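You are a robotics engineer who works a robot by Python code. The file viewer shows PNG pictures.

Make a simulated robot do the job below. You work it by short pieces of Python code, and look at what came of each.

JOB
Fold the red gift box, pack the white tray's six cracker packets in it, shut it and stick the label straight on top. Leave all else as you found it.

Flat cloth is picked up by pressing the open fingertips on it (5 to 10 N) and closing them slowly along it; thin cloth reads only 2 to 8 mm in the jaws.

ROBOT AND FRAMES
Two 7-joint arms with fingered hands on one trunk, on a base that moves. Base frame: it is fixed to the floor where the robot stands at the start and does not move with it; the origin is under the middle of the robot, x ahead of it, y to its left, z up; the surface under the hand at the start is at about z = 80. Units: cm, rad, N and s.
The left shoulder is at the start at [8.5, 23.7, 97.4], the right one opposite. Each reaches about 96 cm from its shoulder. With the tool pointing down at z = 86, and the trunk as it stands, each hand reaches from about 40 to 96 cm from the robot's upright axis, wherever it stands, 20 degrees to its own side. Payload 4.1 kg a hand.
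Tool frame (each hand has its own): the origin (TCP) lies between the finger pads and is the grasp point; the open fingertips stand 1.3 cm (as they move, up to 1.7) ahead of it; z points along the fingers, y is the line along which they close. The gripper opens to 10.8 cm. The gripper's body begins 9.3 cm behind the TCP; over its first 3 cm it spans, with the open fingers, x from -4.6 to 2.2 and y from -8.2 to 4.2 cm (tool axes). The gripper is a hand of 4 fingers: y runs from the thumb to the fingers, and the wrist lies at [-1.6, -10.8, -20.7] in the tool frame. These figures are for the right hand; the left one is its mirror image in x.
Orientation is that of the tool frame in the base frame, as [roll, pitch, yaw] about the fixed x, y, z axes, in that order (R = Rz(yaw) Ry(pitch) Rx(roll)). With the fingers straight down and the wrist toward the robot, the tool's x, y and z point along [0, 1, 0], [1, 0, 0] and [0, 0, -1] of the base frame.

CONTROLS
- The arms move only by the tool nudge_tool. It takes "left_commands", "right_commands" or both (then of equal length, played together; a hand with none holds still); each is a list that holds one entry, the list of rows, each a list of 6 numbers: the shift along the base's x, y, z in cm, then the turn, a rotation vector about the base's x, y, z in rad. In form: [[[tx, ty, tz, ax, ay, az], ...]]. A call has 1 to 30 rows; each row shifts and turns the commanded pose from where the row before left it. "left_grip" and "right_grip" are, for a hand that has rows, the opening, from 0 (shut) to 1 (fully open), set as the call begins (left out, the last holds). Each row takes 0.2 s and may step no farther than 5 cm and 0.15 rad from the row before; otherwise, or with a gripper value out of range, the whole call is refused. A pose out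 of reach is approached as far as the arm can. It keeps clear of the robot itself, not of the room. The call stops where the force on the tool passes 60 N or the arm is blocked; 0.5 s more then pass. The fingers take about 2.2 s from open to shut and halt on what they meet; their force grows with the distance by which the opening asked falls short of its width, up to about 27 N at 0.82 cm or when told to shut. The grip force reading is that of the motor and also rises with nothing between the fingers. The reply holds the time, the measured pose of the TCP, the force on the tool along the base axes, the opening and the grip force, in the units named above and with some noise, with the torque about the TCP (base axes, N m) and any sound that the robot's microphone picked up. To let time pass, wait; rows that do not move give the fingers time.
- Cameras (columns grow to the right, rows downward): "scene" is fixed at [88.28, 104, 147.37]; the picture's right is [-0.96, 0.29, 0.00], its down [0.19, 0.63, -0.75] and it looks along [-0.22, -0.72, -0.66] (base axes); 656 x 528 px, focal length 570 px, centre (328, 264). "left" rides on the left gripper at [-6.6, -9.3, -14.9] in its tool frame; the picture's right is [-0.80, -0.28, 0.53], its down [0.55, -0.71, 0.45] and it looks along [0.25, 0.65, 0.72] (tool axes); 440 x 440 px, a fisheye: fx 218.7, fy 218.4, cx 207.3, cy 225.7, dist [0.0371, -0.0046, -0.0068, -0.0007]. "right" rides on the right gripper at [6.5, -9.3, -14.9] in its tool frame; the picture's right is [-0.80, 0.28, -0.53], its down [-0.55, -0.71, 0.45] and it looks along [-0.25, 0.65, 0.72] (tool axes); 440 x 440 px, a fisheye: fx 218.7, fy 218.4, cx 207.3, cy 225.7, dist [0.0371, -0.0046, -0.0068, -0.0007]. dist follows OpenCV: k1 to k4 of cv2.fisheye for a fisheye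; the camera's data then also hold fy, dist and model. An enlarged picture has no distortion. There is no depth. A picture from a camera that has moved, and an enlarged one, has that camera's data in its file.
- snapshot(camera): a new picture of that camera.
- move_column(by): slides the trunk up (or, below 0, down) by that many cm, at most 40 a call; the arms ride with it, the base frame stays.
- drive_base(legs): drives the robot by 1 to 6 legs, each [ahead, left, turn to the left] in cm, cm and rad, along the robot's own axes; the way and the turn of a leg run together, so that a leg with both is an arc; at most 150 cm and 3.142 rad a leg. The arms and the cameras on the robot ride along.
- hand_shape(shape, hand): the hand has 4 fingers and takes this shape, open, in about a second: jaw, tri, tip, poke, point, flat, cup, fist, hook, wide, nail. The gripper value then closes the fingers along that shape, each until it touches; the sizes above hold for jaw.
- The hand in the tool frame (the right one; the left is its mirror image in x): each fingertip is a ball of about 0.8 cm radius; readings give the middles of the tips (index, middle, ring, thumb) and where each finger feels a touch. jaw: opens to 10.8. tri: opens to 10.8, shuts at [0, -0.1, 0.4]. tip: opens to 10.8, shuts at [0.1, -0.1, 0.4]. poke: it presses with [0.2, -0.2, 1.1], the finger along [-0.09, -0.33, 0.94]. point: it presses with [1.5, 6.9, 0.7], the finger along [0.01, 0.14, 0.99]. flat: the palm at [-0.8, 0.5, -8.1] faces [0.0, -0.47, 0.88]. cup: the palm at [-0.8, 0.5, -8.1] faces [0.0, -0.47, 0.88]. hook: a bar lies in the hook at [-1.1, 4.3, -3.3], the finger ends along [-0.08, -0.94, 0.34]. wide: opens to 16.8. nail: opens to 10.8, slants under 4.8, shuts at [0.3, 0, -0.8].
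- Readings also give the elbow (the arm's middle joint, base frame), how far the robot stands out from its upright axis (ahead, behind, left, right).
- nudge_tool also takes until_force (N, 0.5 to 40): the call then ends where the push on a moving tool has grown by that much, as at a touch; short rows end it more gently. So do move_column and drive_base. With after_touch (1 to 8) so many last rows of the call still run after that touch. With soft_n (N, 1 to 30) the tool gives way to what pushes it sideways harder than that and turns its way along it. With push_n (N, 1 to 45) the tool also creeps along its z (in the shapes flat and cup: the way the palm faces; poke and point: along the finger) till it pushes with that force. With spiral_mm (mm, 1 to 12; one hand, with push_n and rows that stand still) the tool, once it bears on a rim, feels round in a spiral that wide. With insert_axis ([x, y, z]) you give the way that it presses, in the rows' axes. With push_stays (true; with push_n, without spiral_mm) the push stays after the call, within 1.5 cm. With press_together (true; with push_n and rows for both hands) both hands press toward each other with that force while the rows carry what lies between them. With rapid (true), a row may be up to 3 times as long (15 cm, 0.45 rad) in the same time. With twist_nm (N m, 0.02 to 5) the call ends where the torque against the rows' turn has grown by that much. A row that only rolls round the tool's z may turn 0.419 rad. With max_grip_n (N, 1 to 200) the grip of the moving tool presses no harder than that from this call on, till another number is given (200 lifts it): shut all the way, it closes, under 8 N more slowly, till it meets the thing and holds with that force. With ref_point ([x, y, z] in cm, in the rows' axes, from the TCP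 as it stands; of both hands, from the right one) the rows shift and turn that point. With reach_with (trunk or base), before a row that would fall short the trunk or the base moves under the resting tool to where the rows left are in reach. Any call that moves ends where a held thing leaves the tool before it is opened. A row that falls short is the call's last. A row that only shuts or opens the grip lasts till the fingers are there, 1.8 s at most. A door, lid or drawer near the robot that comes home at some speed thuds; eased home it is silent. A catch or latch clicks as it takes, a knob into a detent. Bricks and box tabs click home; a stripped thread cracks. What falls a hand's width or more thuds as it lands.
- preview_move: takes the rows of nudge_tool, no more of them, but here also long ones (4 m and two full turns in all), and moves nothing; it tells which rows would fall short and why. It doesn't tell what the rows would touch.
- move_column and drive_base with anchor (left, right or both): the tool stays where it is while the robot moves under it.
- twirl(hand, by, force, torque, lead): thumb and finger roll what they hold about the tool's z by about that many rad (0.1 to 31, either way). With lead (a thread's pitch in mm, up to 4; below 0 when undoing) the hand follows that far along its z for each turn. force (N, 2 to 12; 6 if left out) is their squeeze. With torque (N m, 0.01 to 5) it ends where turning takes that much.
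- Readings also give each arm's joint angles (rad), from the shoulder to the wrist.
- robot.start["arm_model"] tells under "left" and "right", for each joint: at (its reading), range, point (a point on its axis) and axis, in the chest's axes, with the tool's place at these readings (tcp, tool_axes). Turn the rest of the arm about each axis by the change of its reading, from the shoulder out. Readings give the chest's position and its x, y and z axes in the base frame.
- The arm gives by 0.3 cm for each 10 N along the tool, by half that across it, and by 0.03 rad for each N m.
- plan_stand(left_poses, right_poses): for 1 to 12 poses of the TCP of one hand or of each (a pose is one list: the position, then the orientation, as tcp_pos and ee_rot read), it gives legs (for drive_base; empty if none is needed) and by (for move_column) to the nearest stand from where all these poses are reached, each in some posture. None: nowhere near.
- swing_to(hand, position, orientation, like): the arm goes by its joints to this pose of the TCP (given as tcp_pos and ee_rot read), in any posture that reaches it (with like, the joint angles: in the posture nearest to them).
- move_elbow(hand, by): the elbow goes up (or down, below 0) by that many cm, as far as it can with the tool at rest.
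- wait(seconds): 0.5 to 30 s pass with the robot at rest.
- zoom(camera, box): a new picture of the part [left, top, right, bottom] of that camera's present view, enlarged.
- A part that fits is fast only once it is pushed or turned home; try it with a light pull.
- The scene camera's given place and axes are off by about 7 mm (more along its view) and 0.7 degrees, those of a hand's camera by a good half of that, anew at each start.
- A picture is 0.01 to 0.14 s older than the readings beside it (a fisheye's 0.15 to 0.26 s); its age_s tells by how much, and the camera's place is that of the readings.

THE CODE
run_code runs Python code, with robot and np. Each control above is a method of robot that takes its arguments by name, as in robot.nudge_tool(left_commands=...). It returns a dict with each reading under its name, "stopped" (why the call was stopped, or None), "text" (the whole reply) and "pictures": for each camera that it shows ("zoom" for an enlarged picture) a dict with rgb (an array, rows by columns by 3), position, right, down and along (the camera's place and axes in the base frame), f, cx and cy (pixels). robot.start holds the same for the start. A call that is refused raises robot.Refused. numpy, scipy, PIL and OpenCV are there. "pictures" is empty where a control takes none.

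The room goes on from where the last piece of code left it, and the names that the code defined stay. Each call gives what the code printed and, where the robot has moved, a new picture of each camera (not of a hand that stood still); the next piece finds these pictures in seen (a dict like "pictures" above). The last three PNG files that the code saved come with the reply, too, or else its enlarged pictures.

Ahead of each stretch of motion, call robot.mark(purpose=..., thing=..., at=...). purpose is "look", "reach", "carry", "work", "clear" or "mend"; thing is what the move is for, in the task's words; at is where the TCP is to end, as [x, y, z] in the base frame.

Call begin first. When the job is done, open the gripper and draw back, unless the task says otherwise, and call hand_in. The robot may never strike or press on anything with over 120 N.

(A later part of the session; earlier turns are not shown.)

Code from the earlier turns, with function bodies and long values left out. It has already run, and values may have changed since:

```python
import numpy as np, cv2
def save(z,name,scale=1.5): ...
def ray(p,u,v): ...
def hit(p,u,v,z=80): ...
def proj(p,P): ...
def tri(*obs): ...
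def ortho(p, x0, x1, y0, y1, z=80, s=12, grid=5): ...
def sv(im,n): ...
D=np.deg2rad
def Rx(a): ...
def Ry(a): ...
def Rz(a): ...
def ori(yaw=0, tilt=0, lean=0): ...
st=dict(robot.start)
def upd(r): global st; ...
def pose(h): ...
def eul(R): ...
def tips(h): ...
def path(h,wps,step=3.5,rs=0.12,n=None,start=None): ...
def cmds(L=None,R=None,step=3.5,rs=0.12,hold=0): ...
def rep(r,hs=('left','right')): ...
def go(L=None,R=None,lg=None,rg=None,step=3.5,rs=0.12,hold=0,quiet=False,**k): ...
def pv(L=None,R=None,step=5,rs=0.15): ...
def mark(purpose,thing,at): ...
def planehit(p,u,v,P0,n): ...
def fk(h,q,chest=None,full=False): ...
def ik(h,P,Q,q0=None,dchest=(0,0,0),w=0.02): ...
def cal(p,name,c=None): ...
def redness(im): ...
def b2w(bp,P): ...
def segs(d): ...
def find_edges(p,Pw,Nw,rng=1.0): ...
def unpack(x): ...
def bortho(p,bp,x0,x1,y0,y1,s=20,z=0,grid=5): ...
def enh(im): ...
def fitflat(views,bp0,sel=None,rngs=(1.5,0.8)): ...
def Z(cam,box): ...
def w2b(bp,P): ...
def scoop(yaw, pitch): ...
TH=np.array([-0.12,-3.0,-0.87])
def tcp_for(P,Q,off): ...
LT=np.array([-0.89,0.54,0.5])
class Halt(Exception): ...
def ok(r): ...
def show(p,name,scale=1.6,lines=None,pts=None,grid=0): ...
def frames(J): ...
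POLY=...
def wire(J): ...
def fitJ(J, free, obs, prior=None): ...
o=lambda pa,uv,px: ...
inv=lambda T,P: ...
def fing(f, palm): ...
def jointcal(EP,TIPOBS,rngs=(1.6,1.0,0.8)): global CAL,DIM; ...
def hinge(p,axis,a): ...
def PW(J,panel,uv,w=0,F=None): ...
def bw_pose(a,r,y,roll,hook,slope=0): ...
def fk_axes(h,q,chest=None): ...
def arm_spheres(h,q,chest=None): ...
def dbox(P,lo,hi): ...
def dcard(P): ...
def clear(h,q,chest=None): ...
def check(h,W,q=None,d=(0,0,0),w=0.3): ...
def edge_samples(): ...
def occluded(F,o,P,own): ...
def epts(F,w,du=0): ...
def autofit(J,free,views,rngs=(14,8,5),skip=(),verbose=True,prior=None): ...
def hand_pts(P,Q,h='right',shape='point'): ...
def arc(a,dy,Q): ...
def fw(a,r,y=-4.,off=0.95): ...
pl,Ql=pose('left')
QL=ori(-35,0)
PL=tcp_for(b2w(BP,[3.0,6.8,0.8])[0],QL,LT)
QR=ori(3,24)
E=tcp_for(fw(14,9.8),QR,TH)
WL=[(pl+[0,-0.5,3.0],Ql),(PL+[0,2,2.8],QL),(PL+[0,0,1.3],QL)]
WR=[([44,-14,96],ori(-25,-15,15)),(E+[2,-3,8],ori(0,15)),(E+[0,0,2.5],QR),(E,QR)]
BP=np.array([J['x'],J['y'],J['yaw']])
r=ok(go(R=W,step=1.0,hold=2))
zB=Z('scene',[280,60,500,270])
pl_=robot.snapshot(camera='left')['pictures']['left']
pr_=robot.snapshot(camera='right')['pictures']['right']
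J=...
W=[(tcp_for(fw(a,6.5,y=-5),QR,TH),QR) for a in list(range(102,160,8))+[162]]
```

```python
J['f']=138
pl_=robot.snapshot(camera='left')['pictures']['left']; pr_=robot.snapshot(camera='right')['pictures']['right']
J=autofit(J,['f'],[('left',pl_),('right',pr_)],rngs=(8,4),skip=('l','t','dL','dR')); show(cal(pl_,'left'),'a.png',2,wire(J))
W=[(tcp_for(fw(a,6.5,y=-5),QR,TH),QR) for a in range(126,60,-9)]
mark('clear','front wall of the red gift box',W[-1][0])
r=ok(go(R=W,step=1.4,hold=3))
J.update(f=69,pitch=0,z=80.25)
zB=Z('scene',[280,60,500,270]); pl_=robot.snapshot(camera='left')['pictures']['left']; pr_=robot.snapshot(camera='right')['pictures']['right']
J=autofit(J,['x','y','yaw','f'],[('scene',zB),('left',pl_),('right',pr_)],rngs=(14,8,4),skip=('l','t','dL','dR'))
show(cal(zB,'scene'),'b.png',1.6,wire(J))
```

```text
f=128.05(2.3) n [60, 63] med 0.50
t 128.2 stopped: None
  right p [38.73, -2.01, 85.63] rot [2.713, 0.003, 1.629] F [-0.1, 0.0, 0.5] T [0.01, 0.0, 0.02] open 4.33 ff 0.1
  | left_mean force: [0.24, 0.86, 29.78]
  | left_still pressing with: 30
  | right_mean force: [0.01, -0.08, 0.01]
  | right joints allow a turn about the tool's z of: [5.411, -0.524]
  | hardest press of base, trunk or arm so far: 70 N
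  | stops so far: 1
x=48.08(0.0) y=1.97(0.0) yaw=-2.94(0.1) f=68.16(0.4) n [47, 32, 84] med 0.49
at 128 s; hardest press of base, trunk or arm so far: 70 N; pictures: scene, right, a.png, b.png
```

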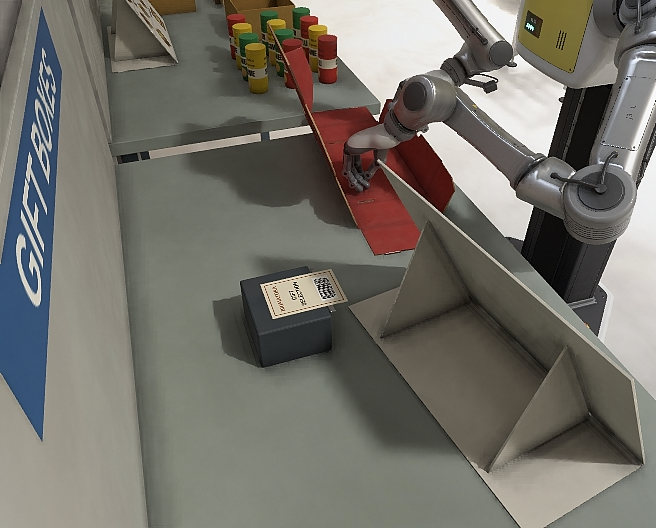

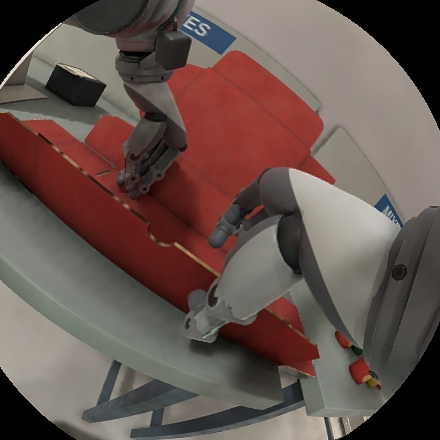

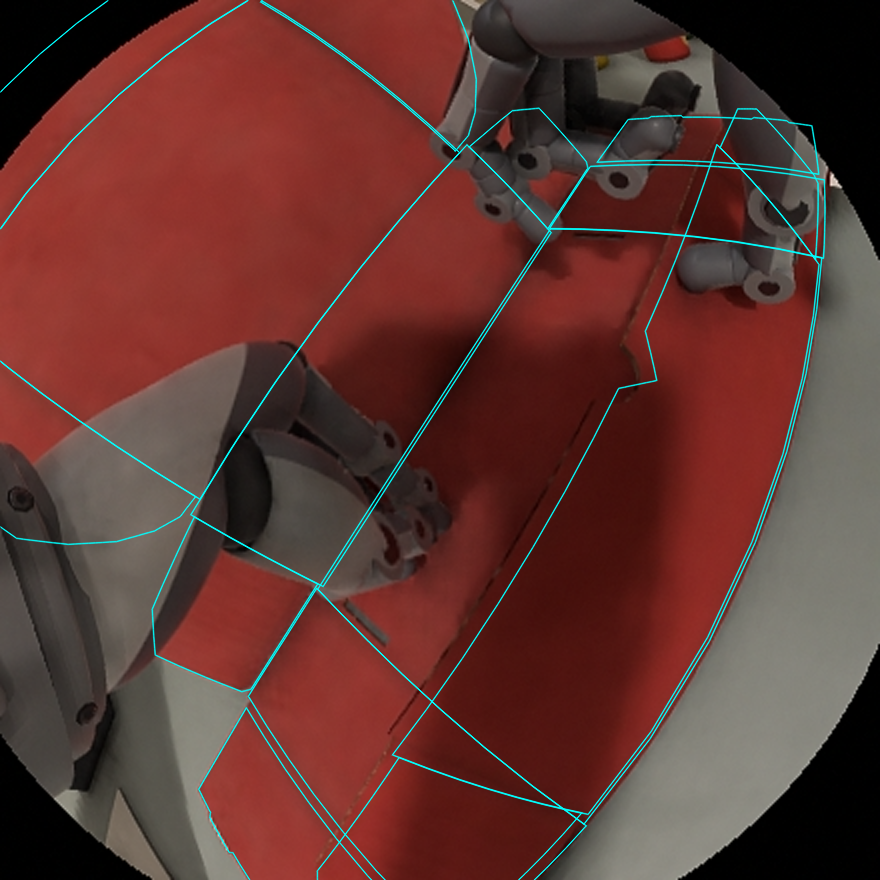

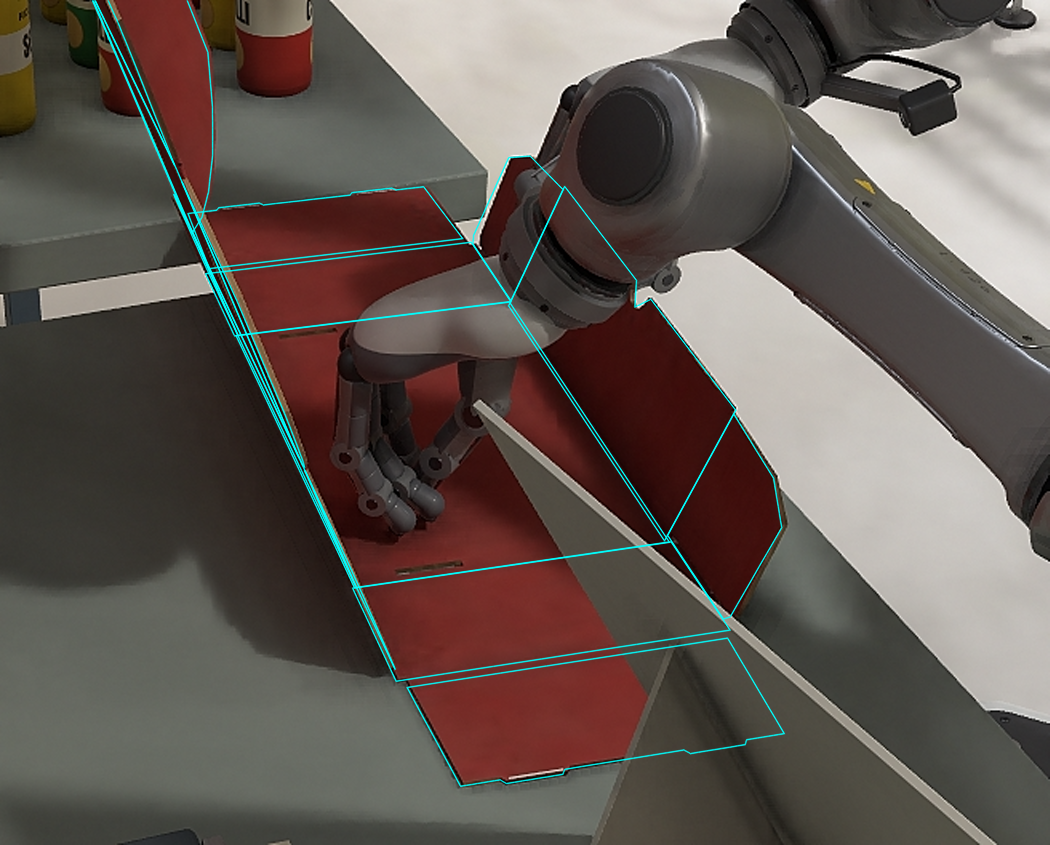

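```python
BP=np.array([J['x'],J['y'],J['yaw']])
TH2=np.array([-0.4,-3.75,0.17]); IX2=np.array([0.07,3.6,0.41])   # nail shape opened to about 5.7 cm
def earpt(which,e,rho=6.3,h=4.6,off=1.1,k=10,wall=None):
    K=dict(J); K[which]=e; wk='f' if which[1]=='F' else 'b'; K[wk]=(J[wk] if wall is None else wall)+k*np.cos(D(e))*min(1,max(e,0)/35)
    g=-1 if which[1]=='F' else 1; s=1 if which[2]=='L' else -1
    return PW(K,which,[[g*(8.45+h),s*(12.95+rho),-off]])[0]
QF=ori(0,24)
WF=[(tcp_for(earpt('eFR',0,rho=0,h=5.5,off=1.9),QF,TH2),QF),(tcp_for(earpt('eFR',0,off=1.8),QF,TH2),QF)]+[(tcp_for(earpt('eFR',e),QF,TH2),QF) for e in list(range(0,126,12))+[128]]
check('right',WF[::3]); r=pv(R=WF)
QB=ori(-5,-27,15)
WB=[(tcp_for(earpt('eBR',e),QB,IX2),QB) for e in (0,45,90,128)]
check('right',WB)
for P,Q in WB: print(w2b(BP,[P+Q@np.array(v) for v in ([0.07,3.6,0.41],[-0.4,-3.75,0.17],[0.4,5.3,-4.7],[1,3,-9],[-3,3,-9],[6.5,-9.3,-14.9],[-1.6,-10.8,-20.7])]).round(1).tolist())
print(w2b(BP,PW(J,'dR',POLY['dR'])).round(1).tolist())
```

```text
[38.74 -9.87 86.2 ] err 0.0 [ 1.91  0.25 -2.14  2.46 -2.54  1.79 -0.31] elb [ 40. -17. 127.] wr [ 20. -11. 101.] {'tubes': 31.4, 'table': 11.9, 'card': 48.2}
[ 40.97 -16.32  86.24] err 0.8 [ 2.1   0.02 -2.52  2.46 -2.59  1.57  0.12] elb [ 36.  -8. 130.] wr [ 23. -17. 100.] {'tubes': 25.3, 'table': 11.6, 'card': 49.9}
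[ 44.82 -15.08  87.24] err 0.0 [ 2.15  0.13 -2.52  2.41 -2.66  1.45  0.02] elb [ 36. -11. 133.] wr [ 27. -17. 102.] {'tubes': 25.6, 'table': 13.0, 'card': 50.0}
[ 46.41 -11.87  88.23] err 0.0 [ 2.22  0.12 -2.46  2.34 -2.58  1.34 -0.04] elb [ 35. -10. 135.] wr [ 28. -13. 103.] {'tubes': 28.6, 'table': 14.0, 'card': 47.0}
[45.7  -7.92 88.52] err 0.0 [ 2.26  0.07 -2.37  2.29 -2.47  1.31 -0.09] elb [ 33.  -8. 136.] wr [ 27. -10. 103.] {'tubes': 32.5, 'table': 14.3, 'card': 44.1}
right hand would fall short: row 3 (row 3: the arm would meet the robot's body; short by 0.4 cm and 0.0 rad; another posture of the arm reaches the last pose; with reach_with the robot looks for a place from which the rows are in reach)
right fingertips at the last pose, as now bent (base frame): [[47.7, -6.9, 90.4], [42.9, -8.1, 93.0], [42.2, -9.8, 93.5], [42.3, -7.1, 88.1]]
[ 54.93 -17.61  86.03] err 0.0 [ 1.33  1.04 -1.46  1.57 -1.55  1.02 -2.12] elb [ 33. -49. 117.] wr [ 54. -24. 108.] {'tubes': 15.4, 'table': 10.4, 'card': 53.7}
[ 49.91 -16.19  87.39] err 0.0 [ 1.36  1.09 -1.47  1.76 -1.6   1.03 -1.96] elb [ 32. -51. 119.] wr [ 49. -23. 110.] {'tubes': 16.9, 'table': 11.8, 'card': 53.0}
[ 48.45 -11.96  88.54] err 0.0 [ 1.41  1.02 -1.46  1.8  -1.64  1.07 -1.82] elb [ 34. -48. 119.] wr [ 47. -19. 111.] {'tubes': 18.2, 'table': 12.9, 'card': 49.3}
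[50.04 -7.98 88.63] err 0.0 [ 1.44  0.92 -1.46  1.72 -1.64  1.09 -1.79] elb [ 37. -45. 119.] wr [ 49. -15. 111.] {'tubes': 18.9, 'table': 13.0, 'card': 45.2}
[[10.9, -19.1, 3.8], [4.4, -19.4, 7.2], [14.6, -20.3, 7.5], [14.5, -20.8, 12.3], [13.9, -24.6, 11.4], [6.9, -16.7, 24.3], [6.9, -26.1, 28.1]]
[[5.8, -18.0, 5.1], [-0.7, -18.3, 8.5], [9.6, -19.1, 8.8], [9.4, -19.6, 13.7], [8.8, -23.5, 12.8], [1.9, -15.6, 25.6], [1.8, -24.9, 29.4]]
[[4.1, -13.8, 6.3], [-2.4, -14.1, 9.7], [7.9, -15.0, 10.0], [7.8, -15.5, 14.9], [7.2, -19.3, 13.9], [0.2, -11.4, 26.8], [0.1, -20.8, 30.6]]
[[5.5, -9.8, 6.4], [-1.0, -10.0, 9.8], [9.3, -10.9, 10.1], [9.1, -11.4, 14.9], [8.5, -15.3, 14.0], [1.6, -7.4, 26.9], [1.5, -16.7, 30.7]]
[[11.1, -11.9, 7.4], [10.3, -12.8, 7.9], [9.7, -13.7, 8.9], [9.2, -14.7, 10.5], [9.0, -15.8, 12.9], [8.9, -16.8, 15.6], [11.0, -16.8, 21.3], [16.2, -12.0, 22.1], [16.4, -11.9, 22.0]]
at 128 s; hardest press of base, trunk or arm so far: 70 N; pictures: scene
```

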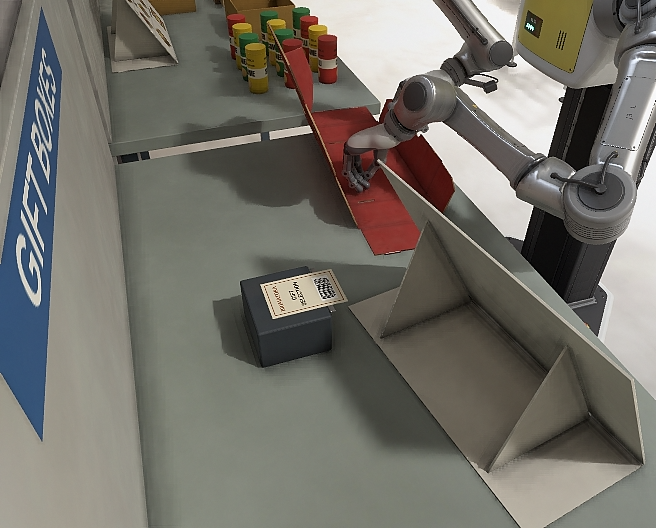

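```python
def QF_(e): return ori(-8,8+14*min(1,e/70))
WF=[(tcp_for(earpt('eFR',0,rho=-2,h=5.5,off=2.0),ori(-4,14),TH2),ori(-4,14)),(tcp_for(earpt('eFR',0,off=2.2),QF_(0),TH2),QF_(0))]+[(tcp_for(earpt('eFR',e,off=1.1+0.5*max(0,1-e/50)),QF_(e),TH2),QF_(e)) for e in list(range(0,126,12))+[127]]
check('right',WF[::3]); r=pv(R=WF)
for P,Q in WF[:3]: print(w2b(BP,[P+Q@np.array(v) for v in ([0.07,3.6,0.41],[-0.4,-3.75,0.17],[-1,-0.4,-5.2],[-2.7,-0.7,-6])]).round(1).tolist())
```

```text
[39.01 -8.13 85.56] err 0.0 [ 1.94  0.35 -2.05  2.36 -2.38  1.54 -0.45] elb [ 40. -20. 130.] wr [ 23.  -9. 103.] {'tubes': 33.0, 'table': 12.0, 'card': 45.4}
[ 40.94 -16.89  85.28] err 0.0 [ 1.95  0.58 -2.22  2.43 -2.5   1.38 -0.48] elb [ 39. -29. 132.] wr [ 26. -16. 104.] {'tubes': 24.3, 'table': 11.8, 'card': 51.0}
[ 44.99 -15.59  86.86] err 0.0 [ 1.97  0.55 -2.21  2.36 -2.52  1.44 -0.48] elb [ 39. -27. 132.] wr [ 28. -15. 103.] {'tubes': 26.0, 'table': 13.2, 'card': 48.8}
[ 46.49 -12.34  88.11] err 0.0 [ 1.99  0.47 -2.16  2.3  -2.48  1.51 -0.48] elb [ 39. -24. 132.] wr [ 29. -11. 103.] {'tubes': 29.4, 'table': 14.1, 'card': 45.6}
[45.78 -8.39 88.41] err 0.0 [ 2.    0.39 -2.08  2.25 -2.39  1.54 -0.49] elb [ 39. -21. 132.] wr [ 28.  -8. 104.] {'tubes': 33.4, 'table': 14.4, 'card': 42.5}
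every row is in reach
right fingertips at the last pose, as now bent (base frame): [[47.9, -7.9, 90.2], [43.1, -8.3, 93.0], [42.2, -9.9, 93.6], [42.4, -7.3, 88.1]]
[[-5.0, -10.5, 5.7], [-12.2, -10.9, 4.2], [-10.2, -11.5, 10.2], [-10.7, -13.2, 10.9]]
[[-4.7, -19.3, 4.1], [-12.0, -19.1, 3.3], [-9.5, -20.0, 9.1], [-10.1, -21.6, 9.8]]
[[-4.1, -19.3, 4.3], [-11.4, -19.1, 3.5], [-8.9, -20.0, 9.3], [-9.5, -21.6, 10.0]]
at 128 s; hardest press of base, trunk or arm so far: 70 N; pictures: scene
```

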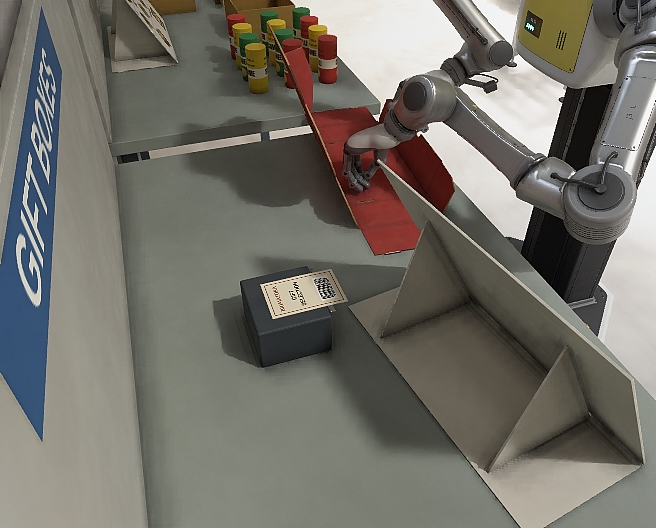

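```python
mark('reach','front right ear of the red gift box',WF[1][0])
r=ok(go(R=WF[:2],rg=0.55,step=2.2,rs=0.08)); print(st['right_fingertips'])
mark('work','front right ear of the red gift box',WF[-1][0])
r=ok(go(R=WF[2:],step=1.1,rs=0.08,hold=2))
J.update(eFR=127,f=62)
zB=Z('scene',[290,70,450,200]); pl_=robot.snapshot(camera='left')['pictures']['left']; zl_=Z('left',[250,20,440,210]); pr_=robot.snapshot(camera='right')['pictures']['right']
show(cal(zl_,'left'),'a.png',2,wire(J)); show(cal(pr_,'right'),'b.png',2,wire(J))
```

```text
t 130.3 stopped: None
  right p [39.01, -16.65, 84.44] rot [2.999, -0.002, 1.43] F [0.2, 0.9, -1.2] T [0.01, 0.0, 0.03] open 5.9 ff 0.0
  | left_still pressing with: 30
  | right joints allow a turn about the tool's z of: [4.538, -0.175]
  | hardest press of base, trunk or arm so far: 70 N
  | stops so far: 1
[[0.05, 3.69, -0.19], [-1.0, -0.43, -5.11], [-2.63, -0.83, -5.9], [-0.34, -3.82, -0.26]]
t 134.2 stopped: None
  right p [45.31, -7.61, 88.1] rot [2.759, -0.003, 1.431] F [-0.1, 0.0, 0.1] T [0.01, -0.02, 0.03] open 5.94 ff 0.1
  | left_mean force: [-0.15, 1.44, 30.05]
  | left_still pressing with: 30
  | right_mean force: [0.25, -0.69, 0.51]
  | right_touch: [-, -, -, [0.22, -6.11, -1.96]]
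  | right joints allow a turn about the tool's z of: [4.712, -0.698]
  | hardest press of base, trunk or arm so far: 70 N
  | stops so far: 1
at 134 s; hardest press of base, trunk or arm so far: 70 N; pictures: scene, right, a.png, b.png
```

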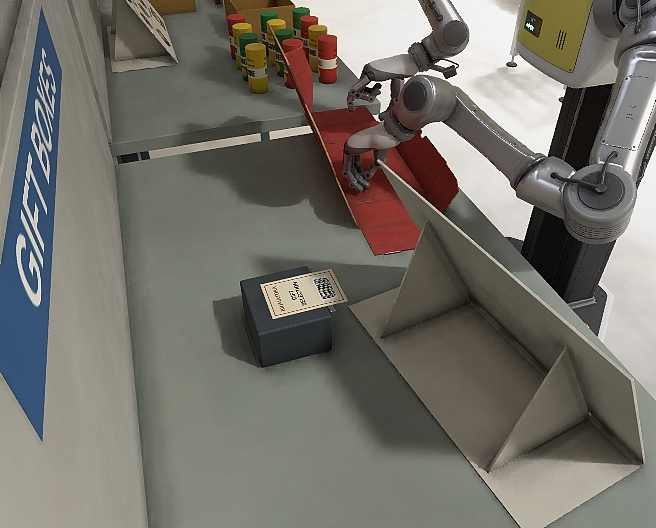

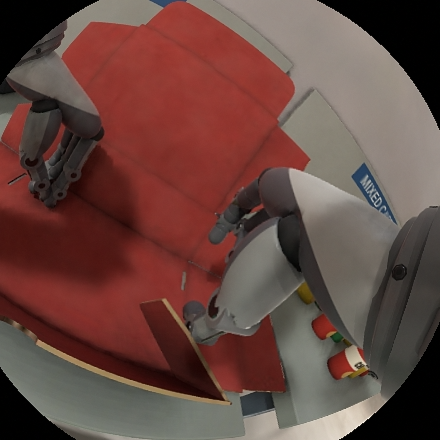

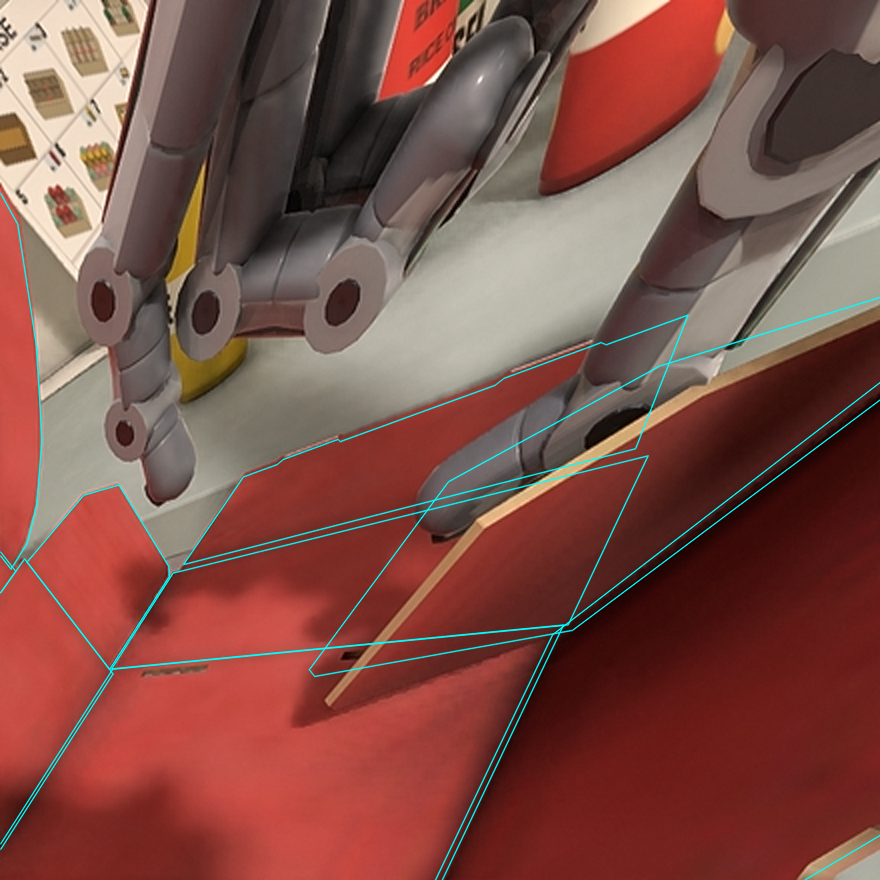

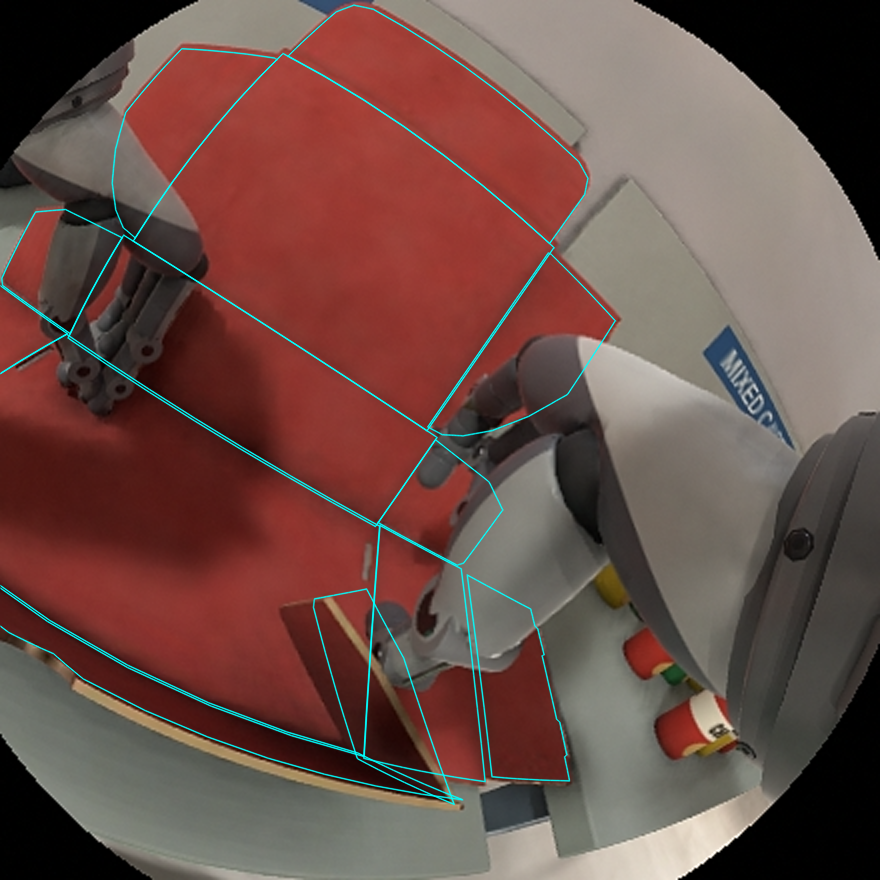

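```python
J.update(f=68.2,eFR=68)
TH2=np.array([-0.34,-3.82,-0.26]); IX2=np.array([0.05,3.69,-0.19])
def ix(p,Q): return (tcp_for(b2w(BP,p)[0],Q,IX2),Q)
QB=ori(-5,-27,17)
W1=[(tcp_for(earpt('eFR',e,off=1.2),QF_(e),TH2),QF_(e)) for e in (105,85,62)]+[ix([6,-21,9.5],ori(-6,4,8)),ix([12.6,-20.8,8.5],ori(-5,-22,15)),(tcp_for(earpt('eBR',0,off=2.2),QB,IX2),QB)]
W2=[(tcp_for(earpt('eBR',e,h=4.8),QB,IX2),QB) for e in list(range(0,121,12))+[126]]
r=pv(R=W1+W2); assert 'every row' in r['text']
mark('reach','back right ear of the red gift box',W1[-1][0])
r=ok(go(R=W1,step=1.8,rs=0.1)); print(w2b(BP,tips('right')),clear('right',st['right_joint angles']))
zl_=Z('left',[200,20,440,250]); show(cal(zl_,'left'),'a.png',2,wire(J))
mark('work','back right ear of the red gift box',W2[-1][0])
r=ok(go(R=W2,step=1.1,rs=0.08,hold=2))
J.update(eBR=128)
zl_=Z('left',[200,20,440,250]); pr_=robot.snapshot(camera='right')['pictures']['right']
show(cal(zl_,'left'),'b.png',2,wire(dict(J,b=63))); show(cal(pr_,'right'),'c.png',2,wire(dict(J,b=63)))
```

```text
every row is in reach
right fingertips at the last pose, as now bent (base frame): [[53.1, -8.3, 87.0], [51.2, -10.6, 92.7], [50.8, -12.4, 93.2], [46.4, -8.1, 90.4]]
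t 138.6 stopped: None
  right p [55.71, -17.49, 85.37] rot [-2.658, -0.269, 1.343] F [0.4, -0.3, 0.4] T [0.01, -0.03, 0.01] open 5.94 ff 0.1
  | left_still pressing with: 30
  | right joints allow a turn about the tool's z of: [2.269, -0.524]
  | hardest press of base, trunk or arm so far: 70 N
  | stops so far: 1
[[ 12.   -19.18   3.59]
 [ 10.19 -21.58   9.36]
 [  9.88 -23.36   9.78]
 [  5.25 -19.32   6.91]] {'tubes': 15.4, 'table': 9.8, 'card': 54.2}
t 142.5 stopped: None
  right p [49.68, -7.94, 88.2] rot [-2.646, -0.258, 1.352] F [-0.9, -0.8, 0.5] T [0.0, -0.02, -0.03] open 5.96 ff 0.0
  | left_mean force: [-0.13, 1.46, 29.7]
  | left_still pressing with: 30
  | right_mean force: [-0.35, -0.44, 0.07]
  | right_touch: [[0.66, 5.32, -1.34], -, -, -]
  | right joints allow a turn about the tool's z of: [6.283, -0.698]
  | hardest press of base, trunk or arm so far: 70 N
  | stops so far: 1
at 143 s; hardest press of base, trunk or arm so far: 70 N; pictures: scene, right, a.png, b.png, c.png
```

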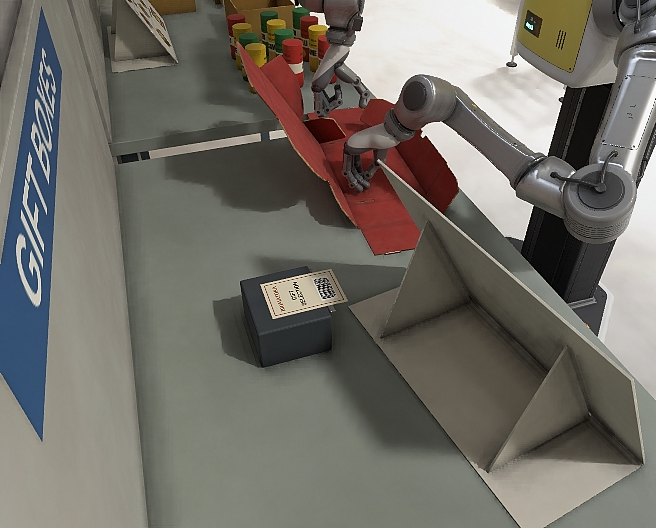

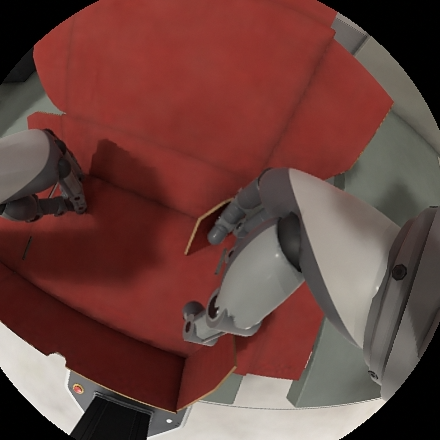

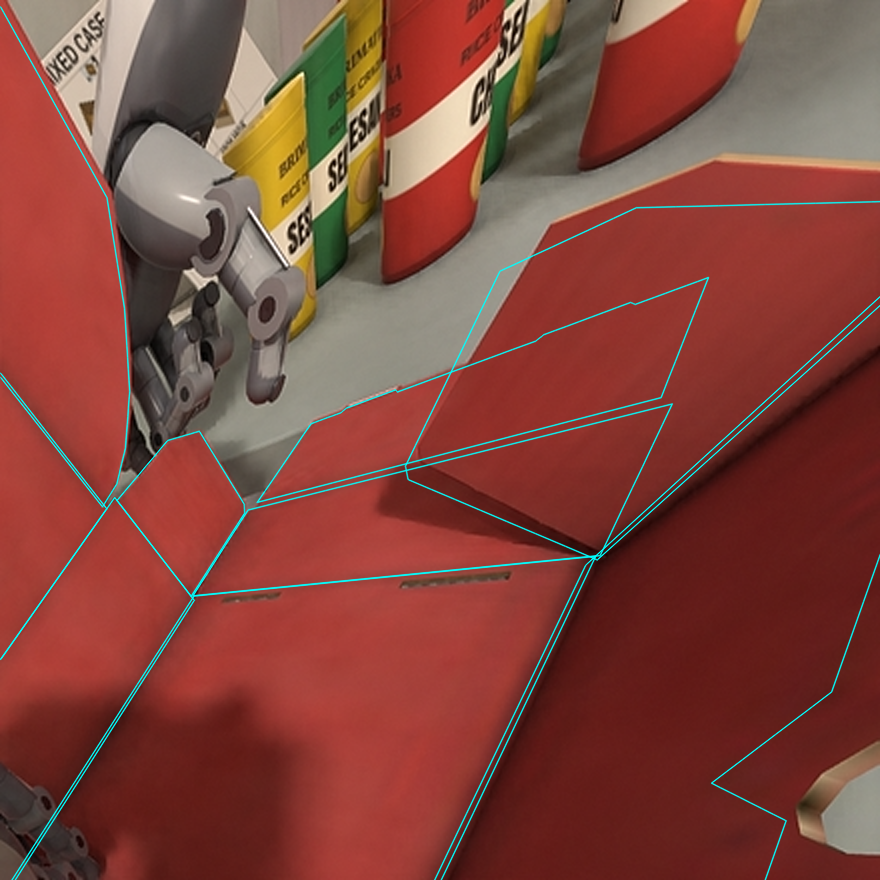

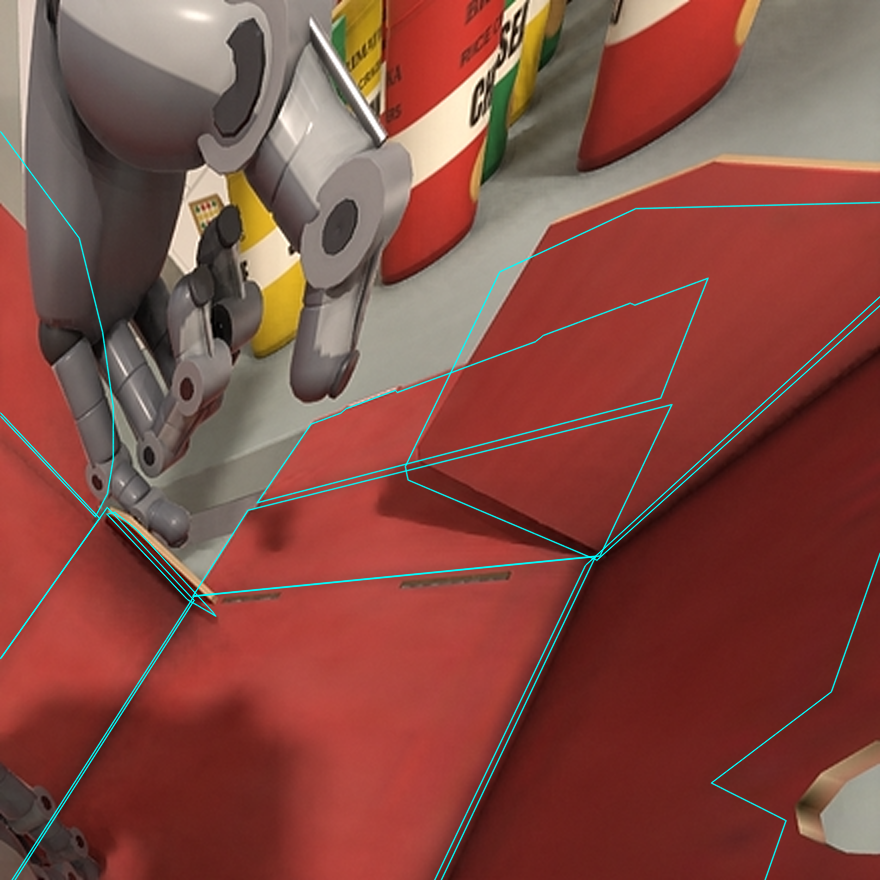

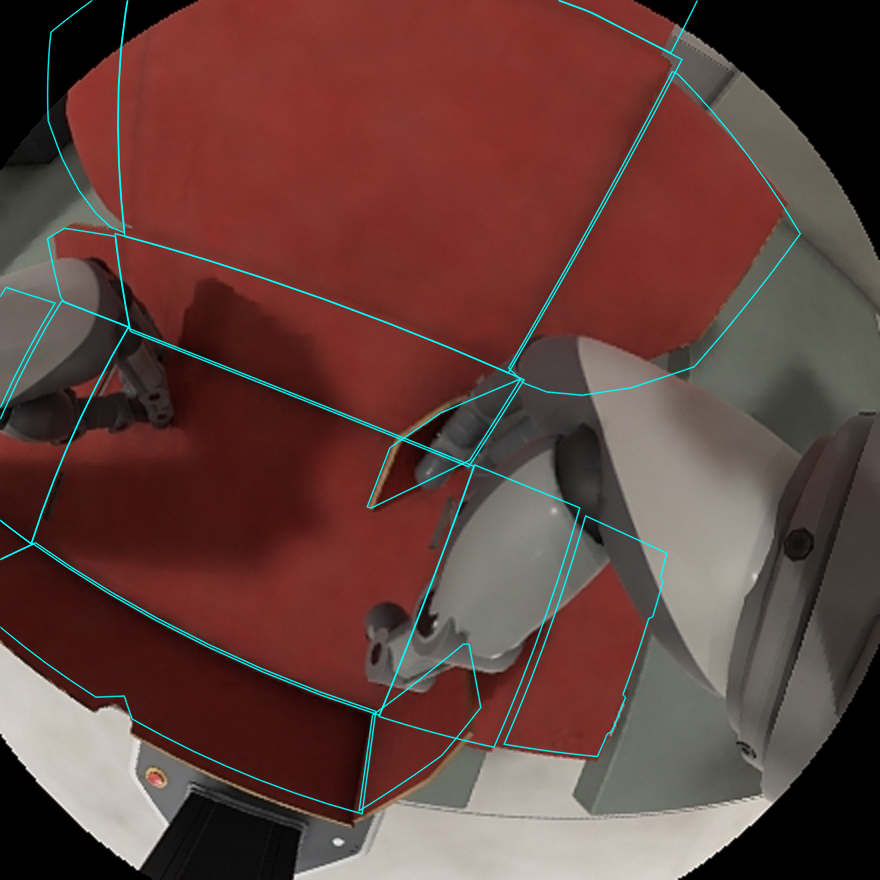

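```python
W=[(tcp_for(earpt('eBR',e,h=4.8,off=1.3),QB,IX2),QB) for e in (105,85,60)]+[ix([5,-20.5,9],ori(-10,-27,19))]
mark('clear','back right ear of the red gift box',W[-1][0])
r=ok(go(R=W,step=1.5,rs=0.1,hold=2))
J.update(eBR=60,eFR=66,f=63,b=66)
zB=Z('scene',[230,20,480,260]); zl_=Z('left',[200,20,440,250]); pl_=robot.snapshot(camera='left')['pictures']['left']; pr_=robot.snapshot(camera='right')['pictures']['right']
J=autofit(J,['f','b','eBR','eFR','dR'],[('scene',zB),('left',zl_),('left',pl_),('right',pr_)],rngs=(16,10,5))
show(cal(zl_,'left'),'a.png',2,wire(J)); show(cal(pr_,'right'),'b.png',2,wire(J)); show(cal(zB,'scene'),'c.png',1.6,wire(J))
```

```text
t 145.2 stopped: None
  right p [48.66, -18.21, 90.92] rot [-2.655, -0.296, 1.242] F [0.1, 0.9, -1.0] T [0.01, 0.0, 0.0] open 5.96 ff 0.1
  | left_mean force: [0.17, 2.6, 29.8]
  | left_still pressing with: 30
  | right_mean force: [0.23, -0.01, 0.13]
  | right joints allow a turn about the tool's z of: [6.283, -0.698]
  | hardest press of base, trunk or arm so far: 70 N
  | stops so far: 1
f=59.37(0.4) b=56.98(0.2) eBR=64.43(0.6) eFR=74.04(1.2) dR=42.65(0.4) n [60, 28, 43, 49] med 0.68
at 145 s; hardest press of base, trunk or arm so far: 70 N; pictures: scene, right, a.png, b.png, c.png
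```

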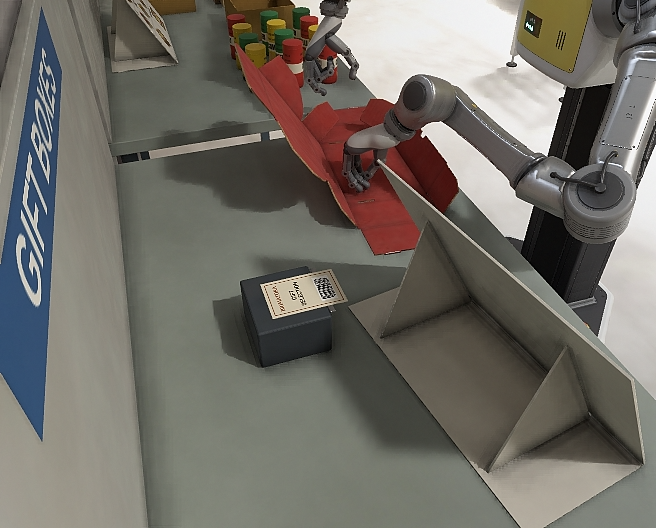

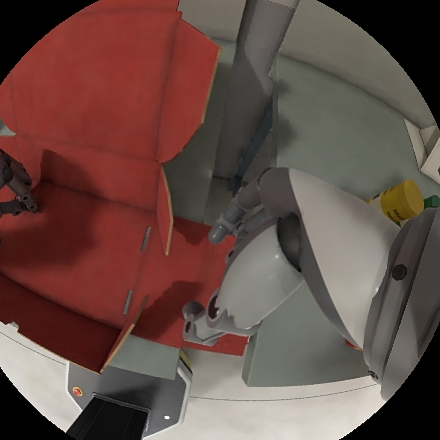

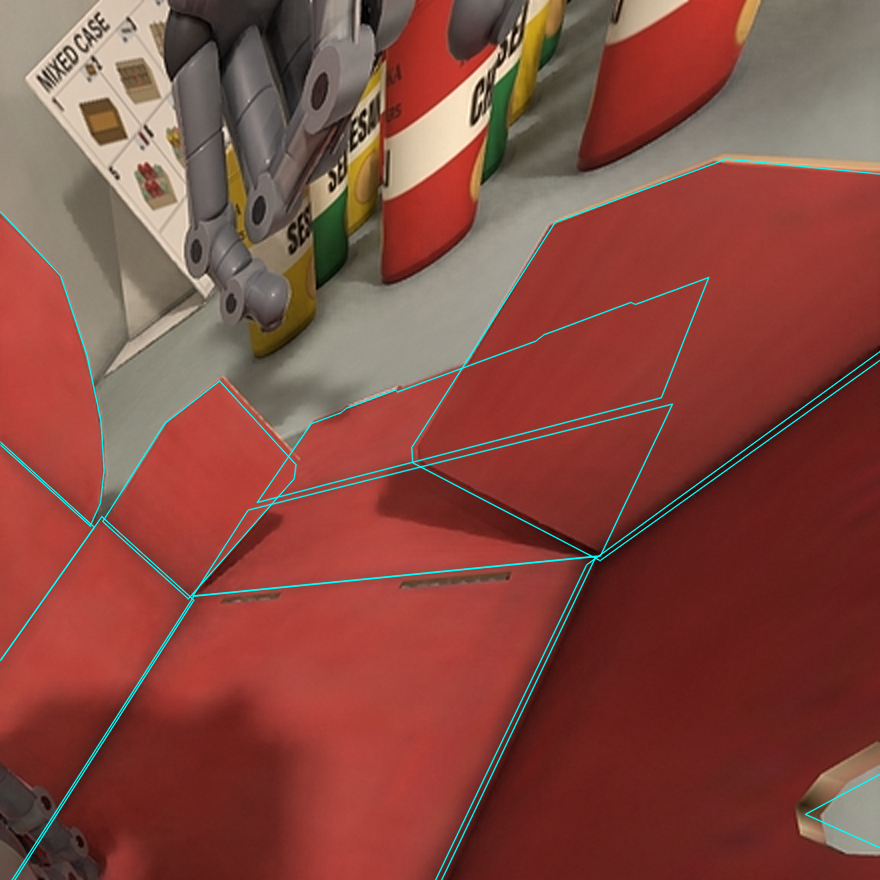

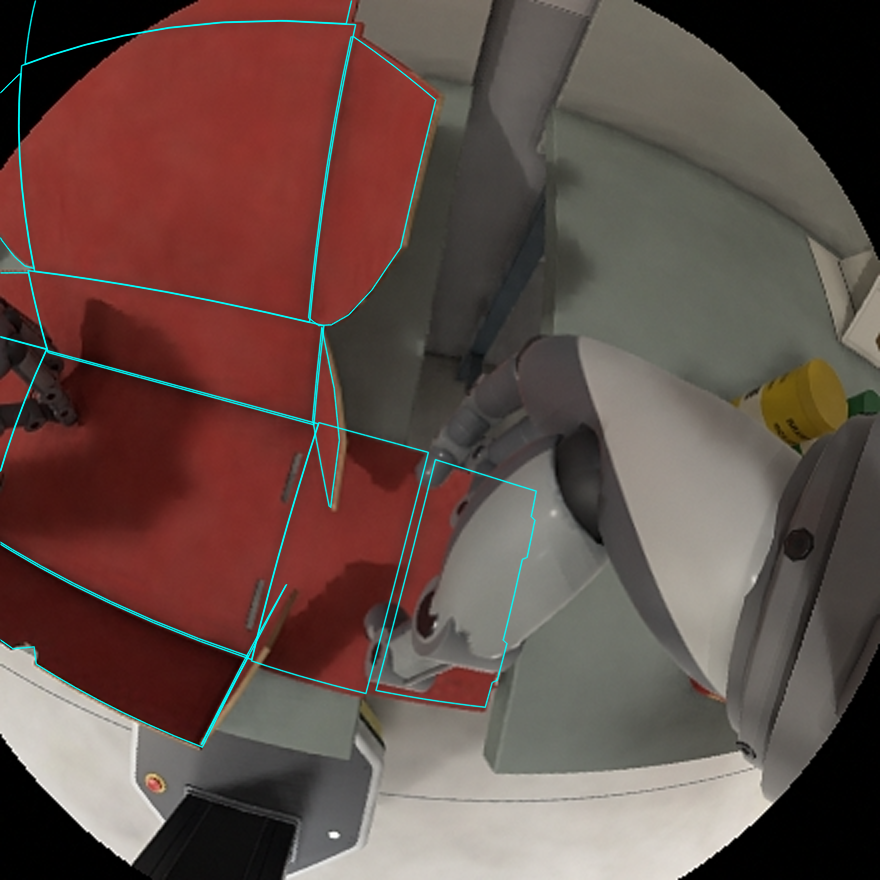

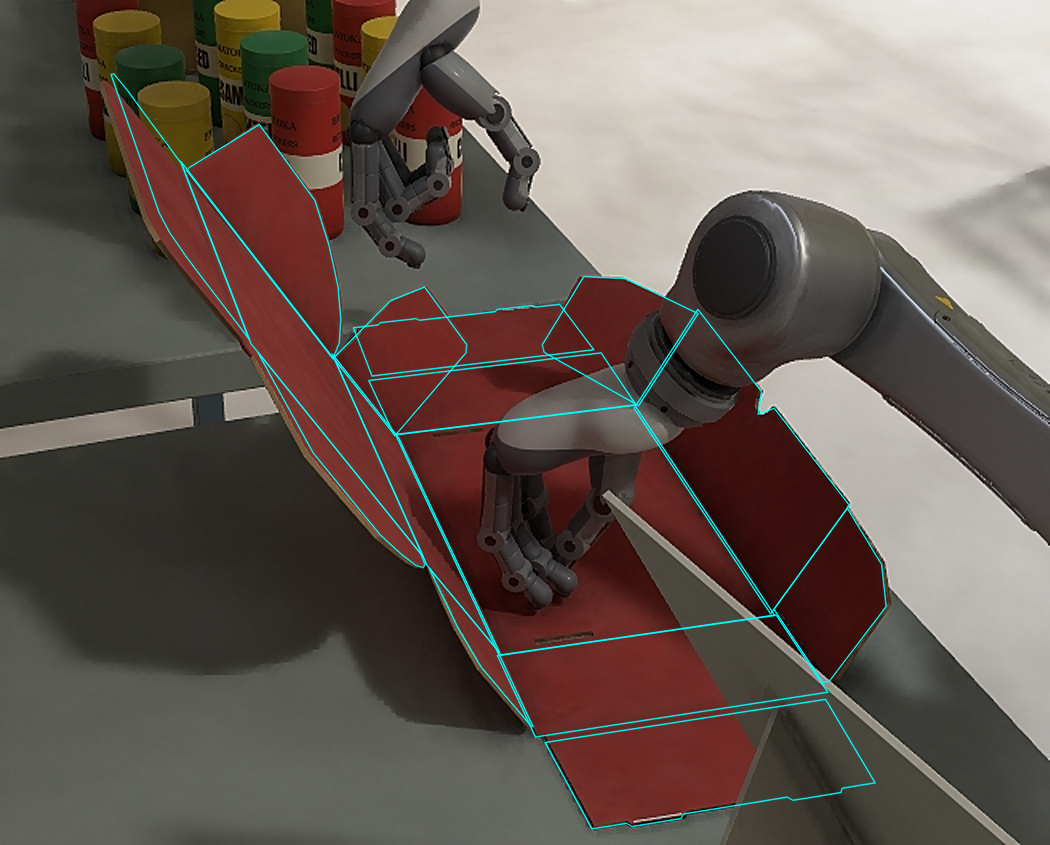

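```python
IXN=np.array([0.06,2.89,-0.81])
def side_pt(sig,r,x,off=0.95,s=-1):
    a=D(sig); return b2w(BP,[x,s*(13.17+r*np.cos(a)+off*np.sin(a)),-0.2+r*np.sin(a)-off*np.cos(a)])[0]
def Q1(sig): return Rz(BP[2])@Rx(-0.55*sig)@ori(-25,-28,0)
def s1(sig,x,r=11.5,off=0.95): return (tcp_for(side_pt(sig,r,x,off),Q1(sig),IXN),Q1(sig))
WA=[(tcp_for(b2w(BP,[10.4,-24.6,4])[0],Q1(0),IXN),Q1(0)),s1(0,10.2,off=1.15),s1(0,7.0,off=1.15)]
WB=[s1(a,7.0,r=11.5+0.5*a/65) for a in range(0,66,5)]
check('right',WA+WB[4::3]); r=pv(R=WA+WB)
for P,Q in [WA[-1],WB[6],WB[-1]]: print(w2b(BP,[P+Q@np.array(v) for v in ([0.06,2.89,-0.81],[-0.12,-3,-0.87],[-1,0.6,-3.6],[-2.8,0.3,-4.1],[-2.8,3,-4.3],[6.5,-9.3,-14.9],[-1.6,-10.8,-20.7])]).round(1).tolist())
print(w2b(BP,PW(J,'eBR',POLY['eBR'])).round(1).tolist(),w2b(BP,PW(J,'dR',POLY['dR'])).round(1).tolist())
```

```text
[ 54.59 -21.81  84.94] err 0.0 [ 1.83  0.9  -2.24  1.56 -1.25  0.81 -1.86] elb [ 36. -42. 130.] wr [ 54. -23. 108.] {'tubes': 16.6, 'table': 9.8, 'card': 53.7}
[ 54.39 -21.87  79.59] err 0.0 [ 1.74  0.84 -2.26  1.52 -1.29  0.73 -1.82] elb [ 38. -41. 126.] wr [ 54. -23. 103.] {'tubes': 15.2, 'table': 4.5, 'card': 53.2}
[ 51.19 -21.71  79.59] err 0.0 [ 1.78  0.86 -2.3   1.63 -1.36  0.69 -1.71] elb [ 37. -41. 128.] wr [ 51. -23. 103.] {'tubes': 15.9, 'table': 4.5, 'card': 52.9}
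[ 51.21 -21.38  83.6 ] err 0.0 [ 1.91  0.76 -2.34  1.64 -1.36  0.87 -1.63] elb [ 38. -36. 132.] wr [ 51. -18. 107.] {'tubes': 18.6, 'table': 9.0, 'card': 49.6}
[ 51.27 -20.25  86.29] err 0.0 [ 1.99  0.67 -2.35  1.62 -1.32  1.01 -1.6 ] elb [ 38. -32. 133.] wr [ 51. -14. 109.] {'tubes': 21.3, 'table': 11.8, 'card': 46.3}
[ 51.36 -18.42  88.62] err 0.0 [ 2.04  0.55 -2.35  1.56 -1.28  1.15 -1.59] elb [ 38. -27. 134.] wr [ 51.  -9. 110.] {'tubes': 24.8, 'table': 14.1, 'card': 42.5}
[ 51.48 -16.    90.4 ] err 0.0 [ 2.07  0.42 -2.35  1.48 -1.23  1.3  -1.59] elb [ 38. -22. 134.] wr [ 52.  -4. 110.] {'tubes': 28.8, 'table': 15.7, 'card': 38.3}
every row is in reach
right fingertips at the last pose, as now bent (base frame): [[54.5, -18.2, 89.9], [53.0, -14.7, 95.2], [52.3, -15.4, 96.8], [48.6, -13.7, 91.4]]
[[7.0, -24.7, -1.3], [2.2, -22.6, 1.5], [5.9, -25.3, 2.2], [5.1, -26.9, 2.8], [7.4, -28.0, 1.7], [6.0, -17.1, 16.8], [3.8, -25.0, 22.6]]
[[7.0, -23.8, 4.8], [2.2, -21.1, 7.0], [5.9, -23.4, 8.4], [5.1, -24.8, 9.4], [7.4, -26.1, 8.7], [6.0, -11.4, 20.1], [3.8, -17.3, 27.9]]
[[7.0, -19.1, 10.3], [2.2, -15.8, 11.4], [5.9, -17.6, 13.5], [5.1, -18.5, 14.9], [7.4, -20.0, 14.7], [6.0, -2.3, 20.6], [3.8, -5.4, 29.9]]
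[[8.5, -12.7, 0.1], [2.8, -16.0, 3.8], [2.8, -16.2, 4.4], [5.6, -16.2, 8.8], [8.2, -15.1, 8.6], [12.5, -12.7, 6.3]] [[12.7, -11.9, 6.7], [12.1, -12.8, 7.2], [11.7, -13.7, 8.3], [11.6, -14.8, 10.0], [11.9, -15.9, 12.3], [12.5, -16.9, 15.0], [15.8, -16.9, 20.1], [20.9, -12.1, 19.8], [21.0, -11.9, 19.7]]
at 145 s; hardest press of base, trunk or arm so far: 70 N; pictures: scene
```

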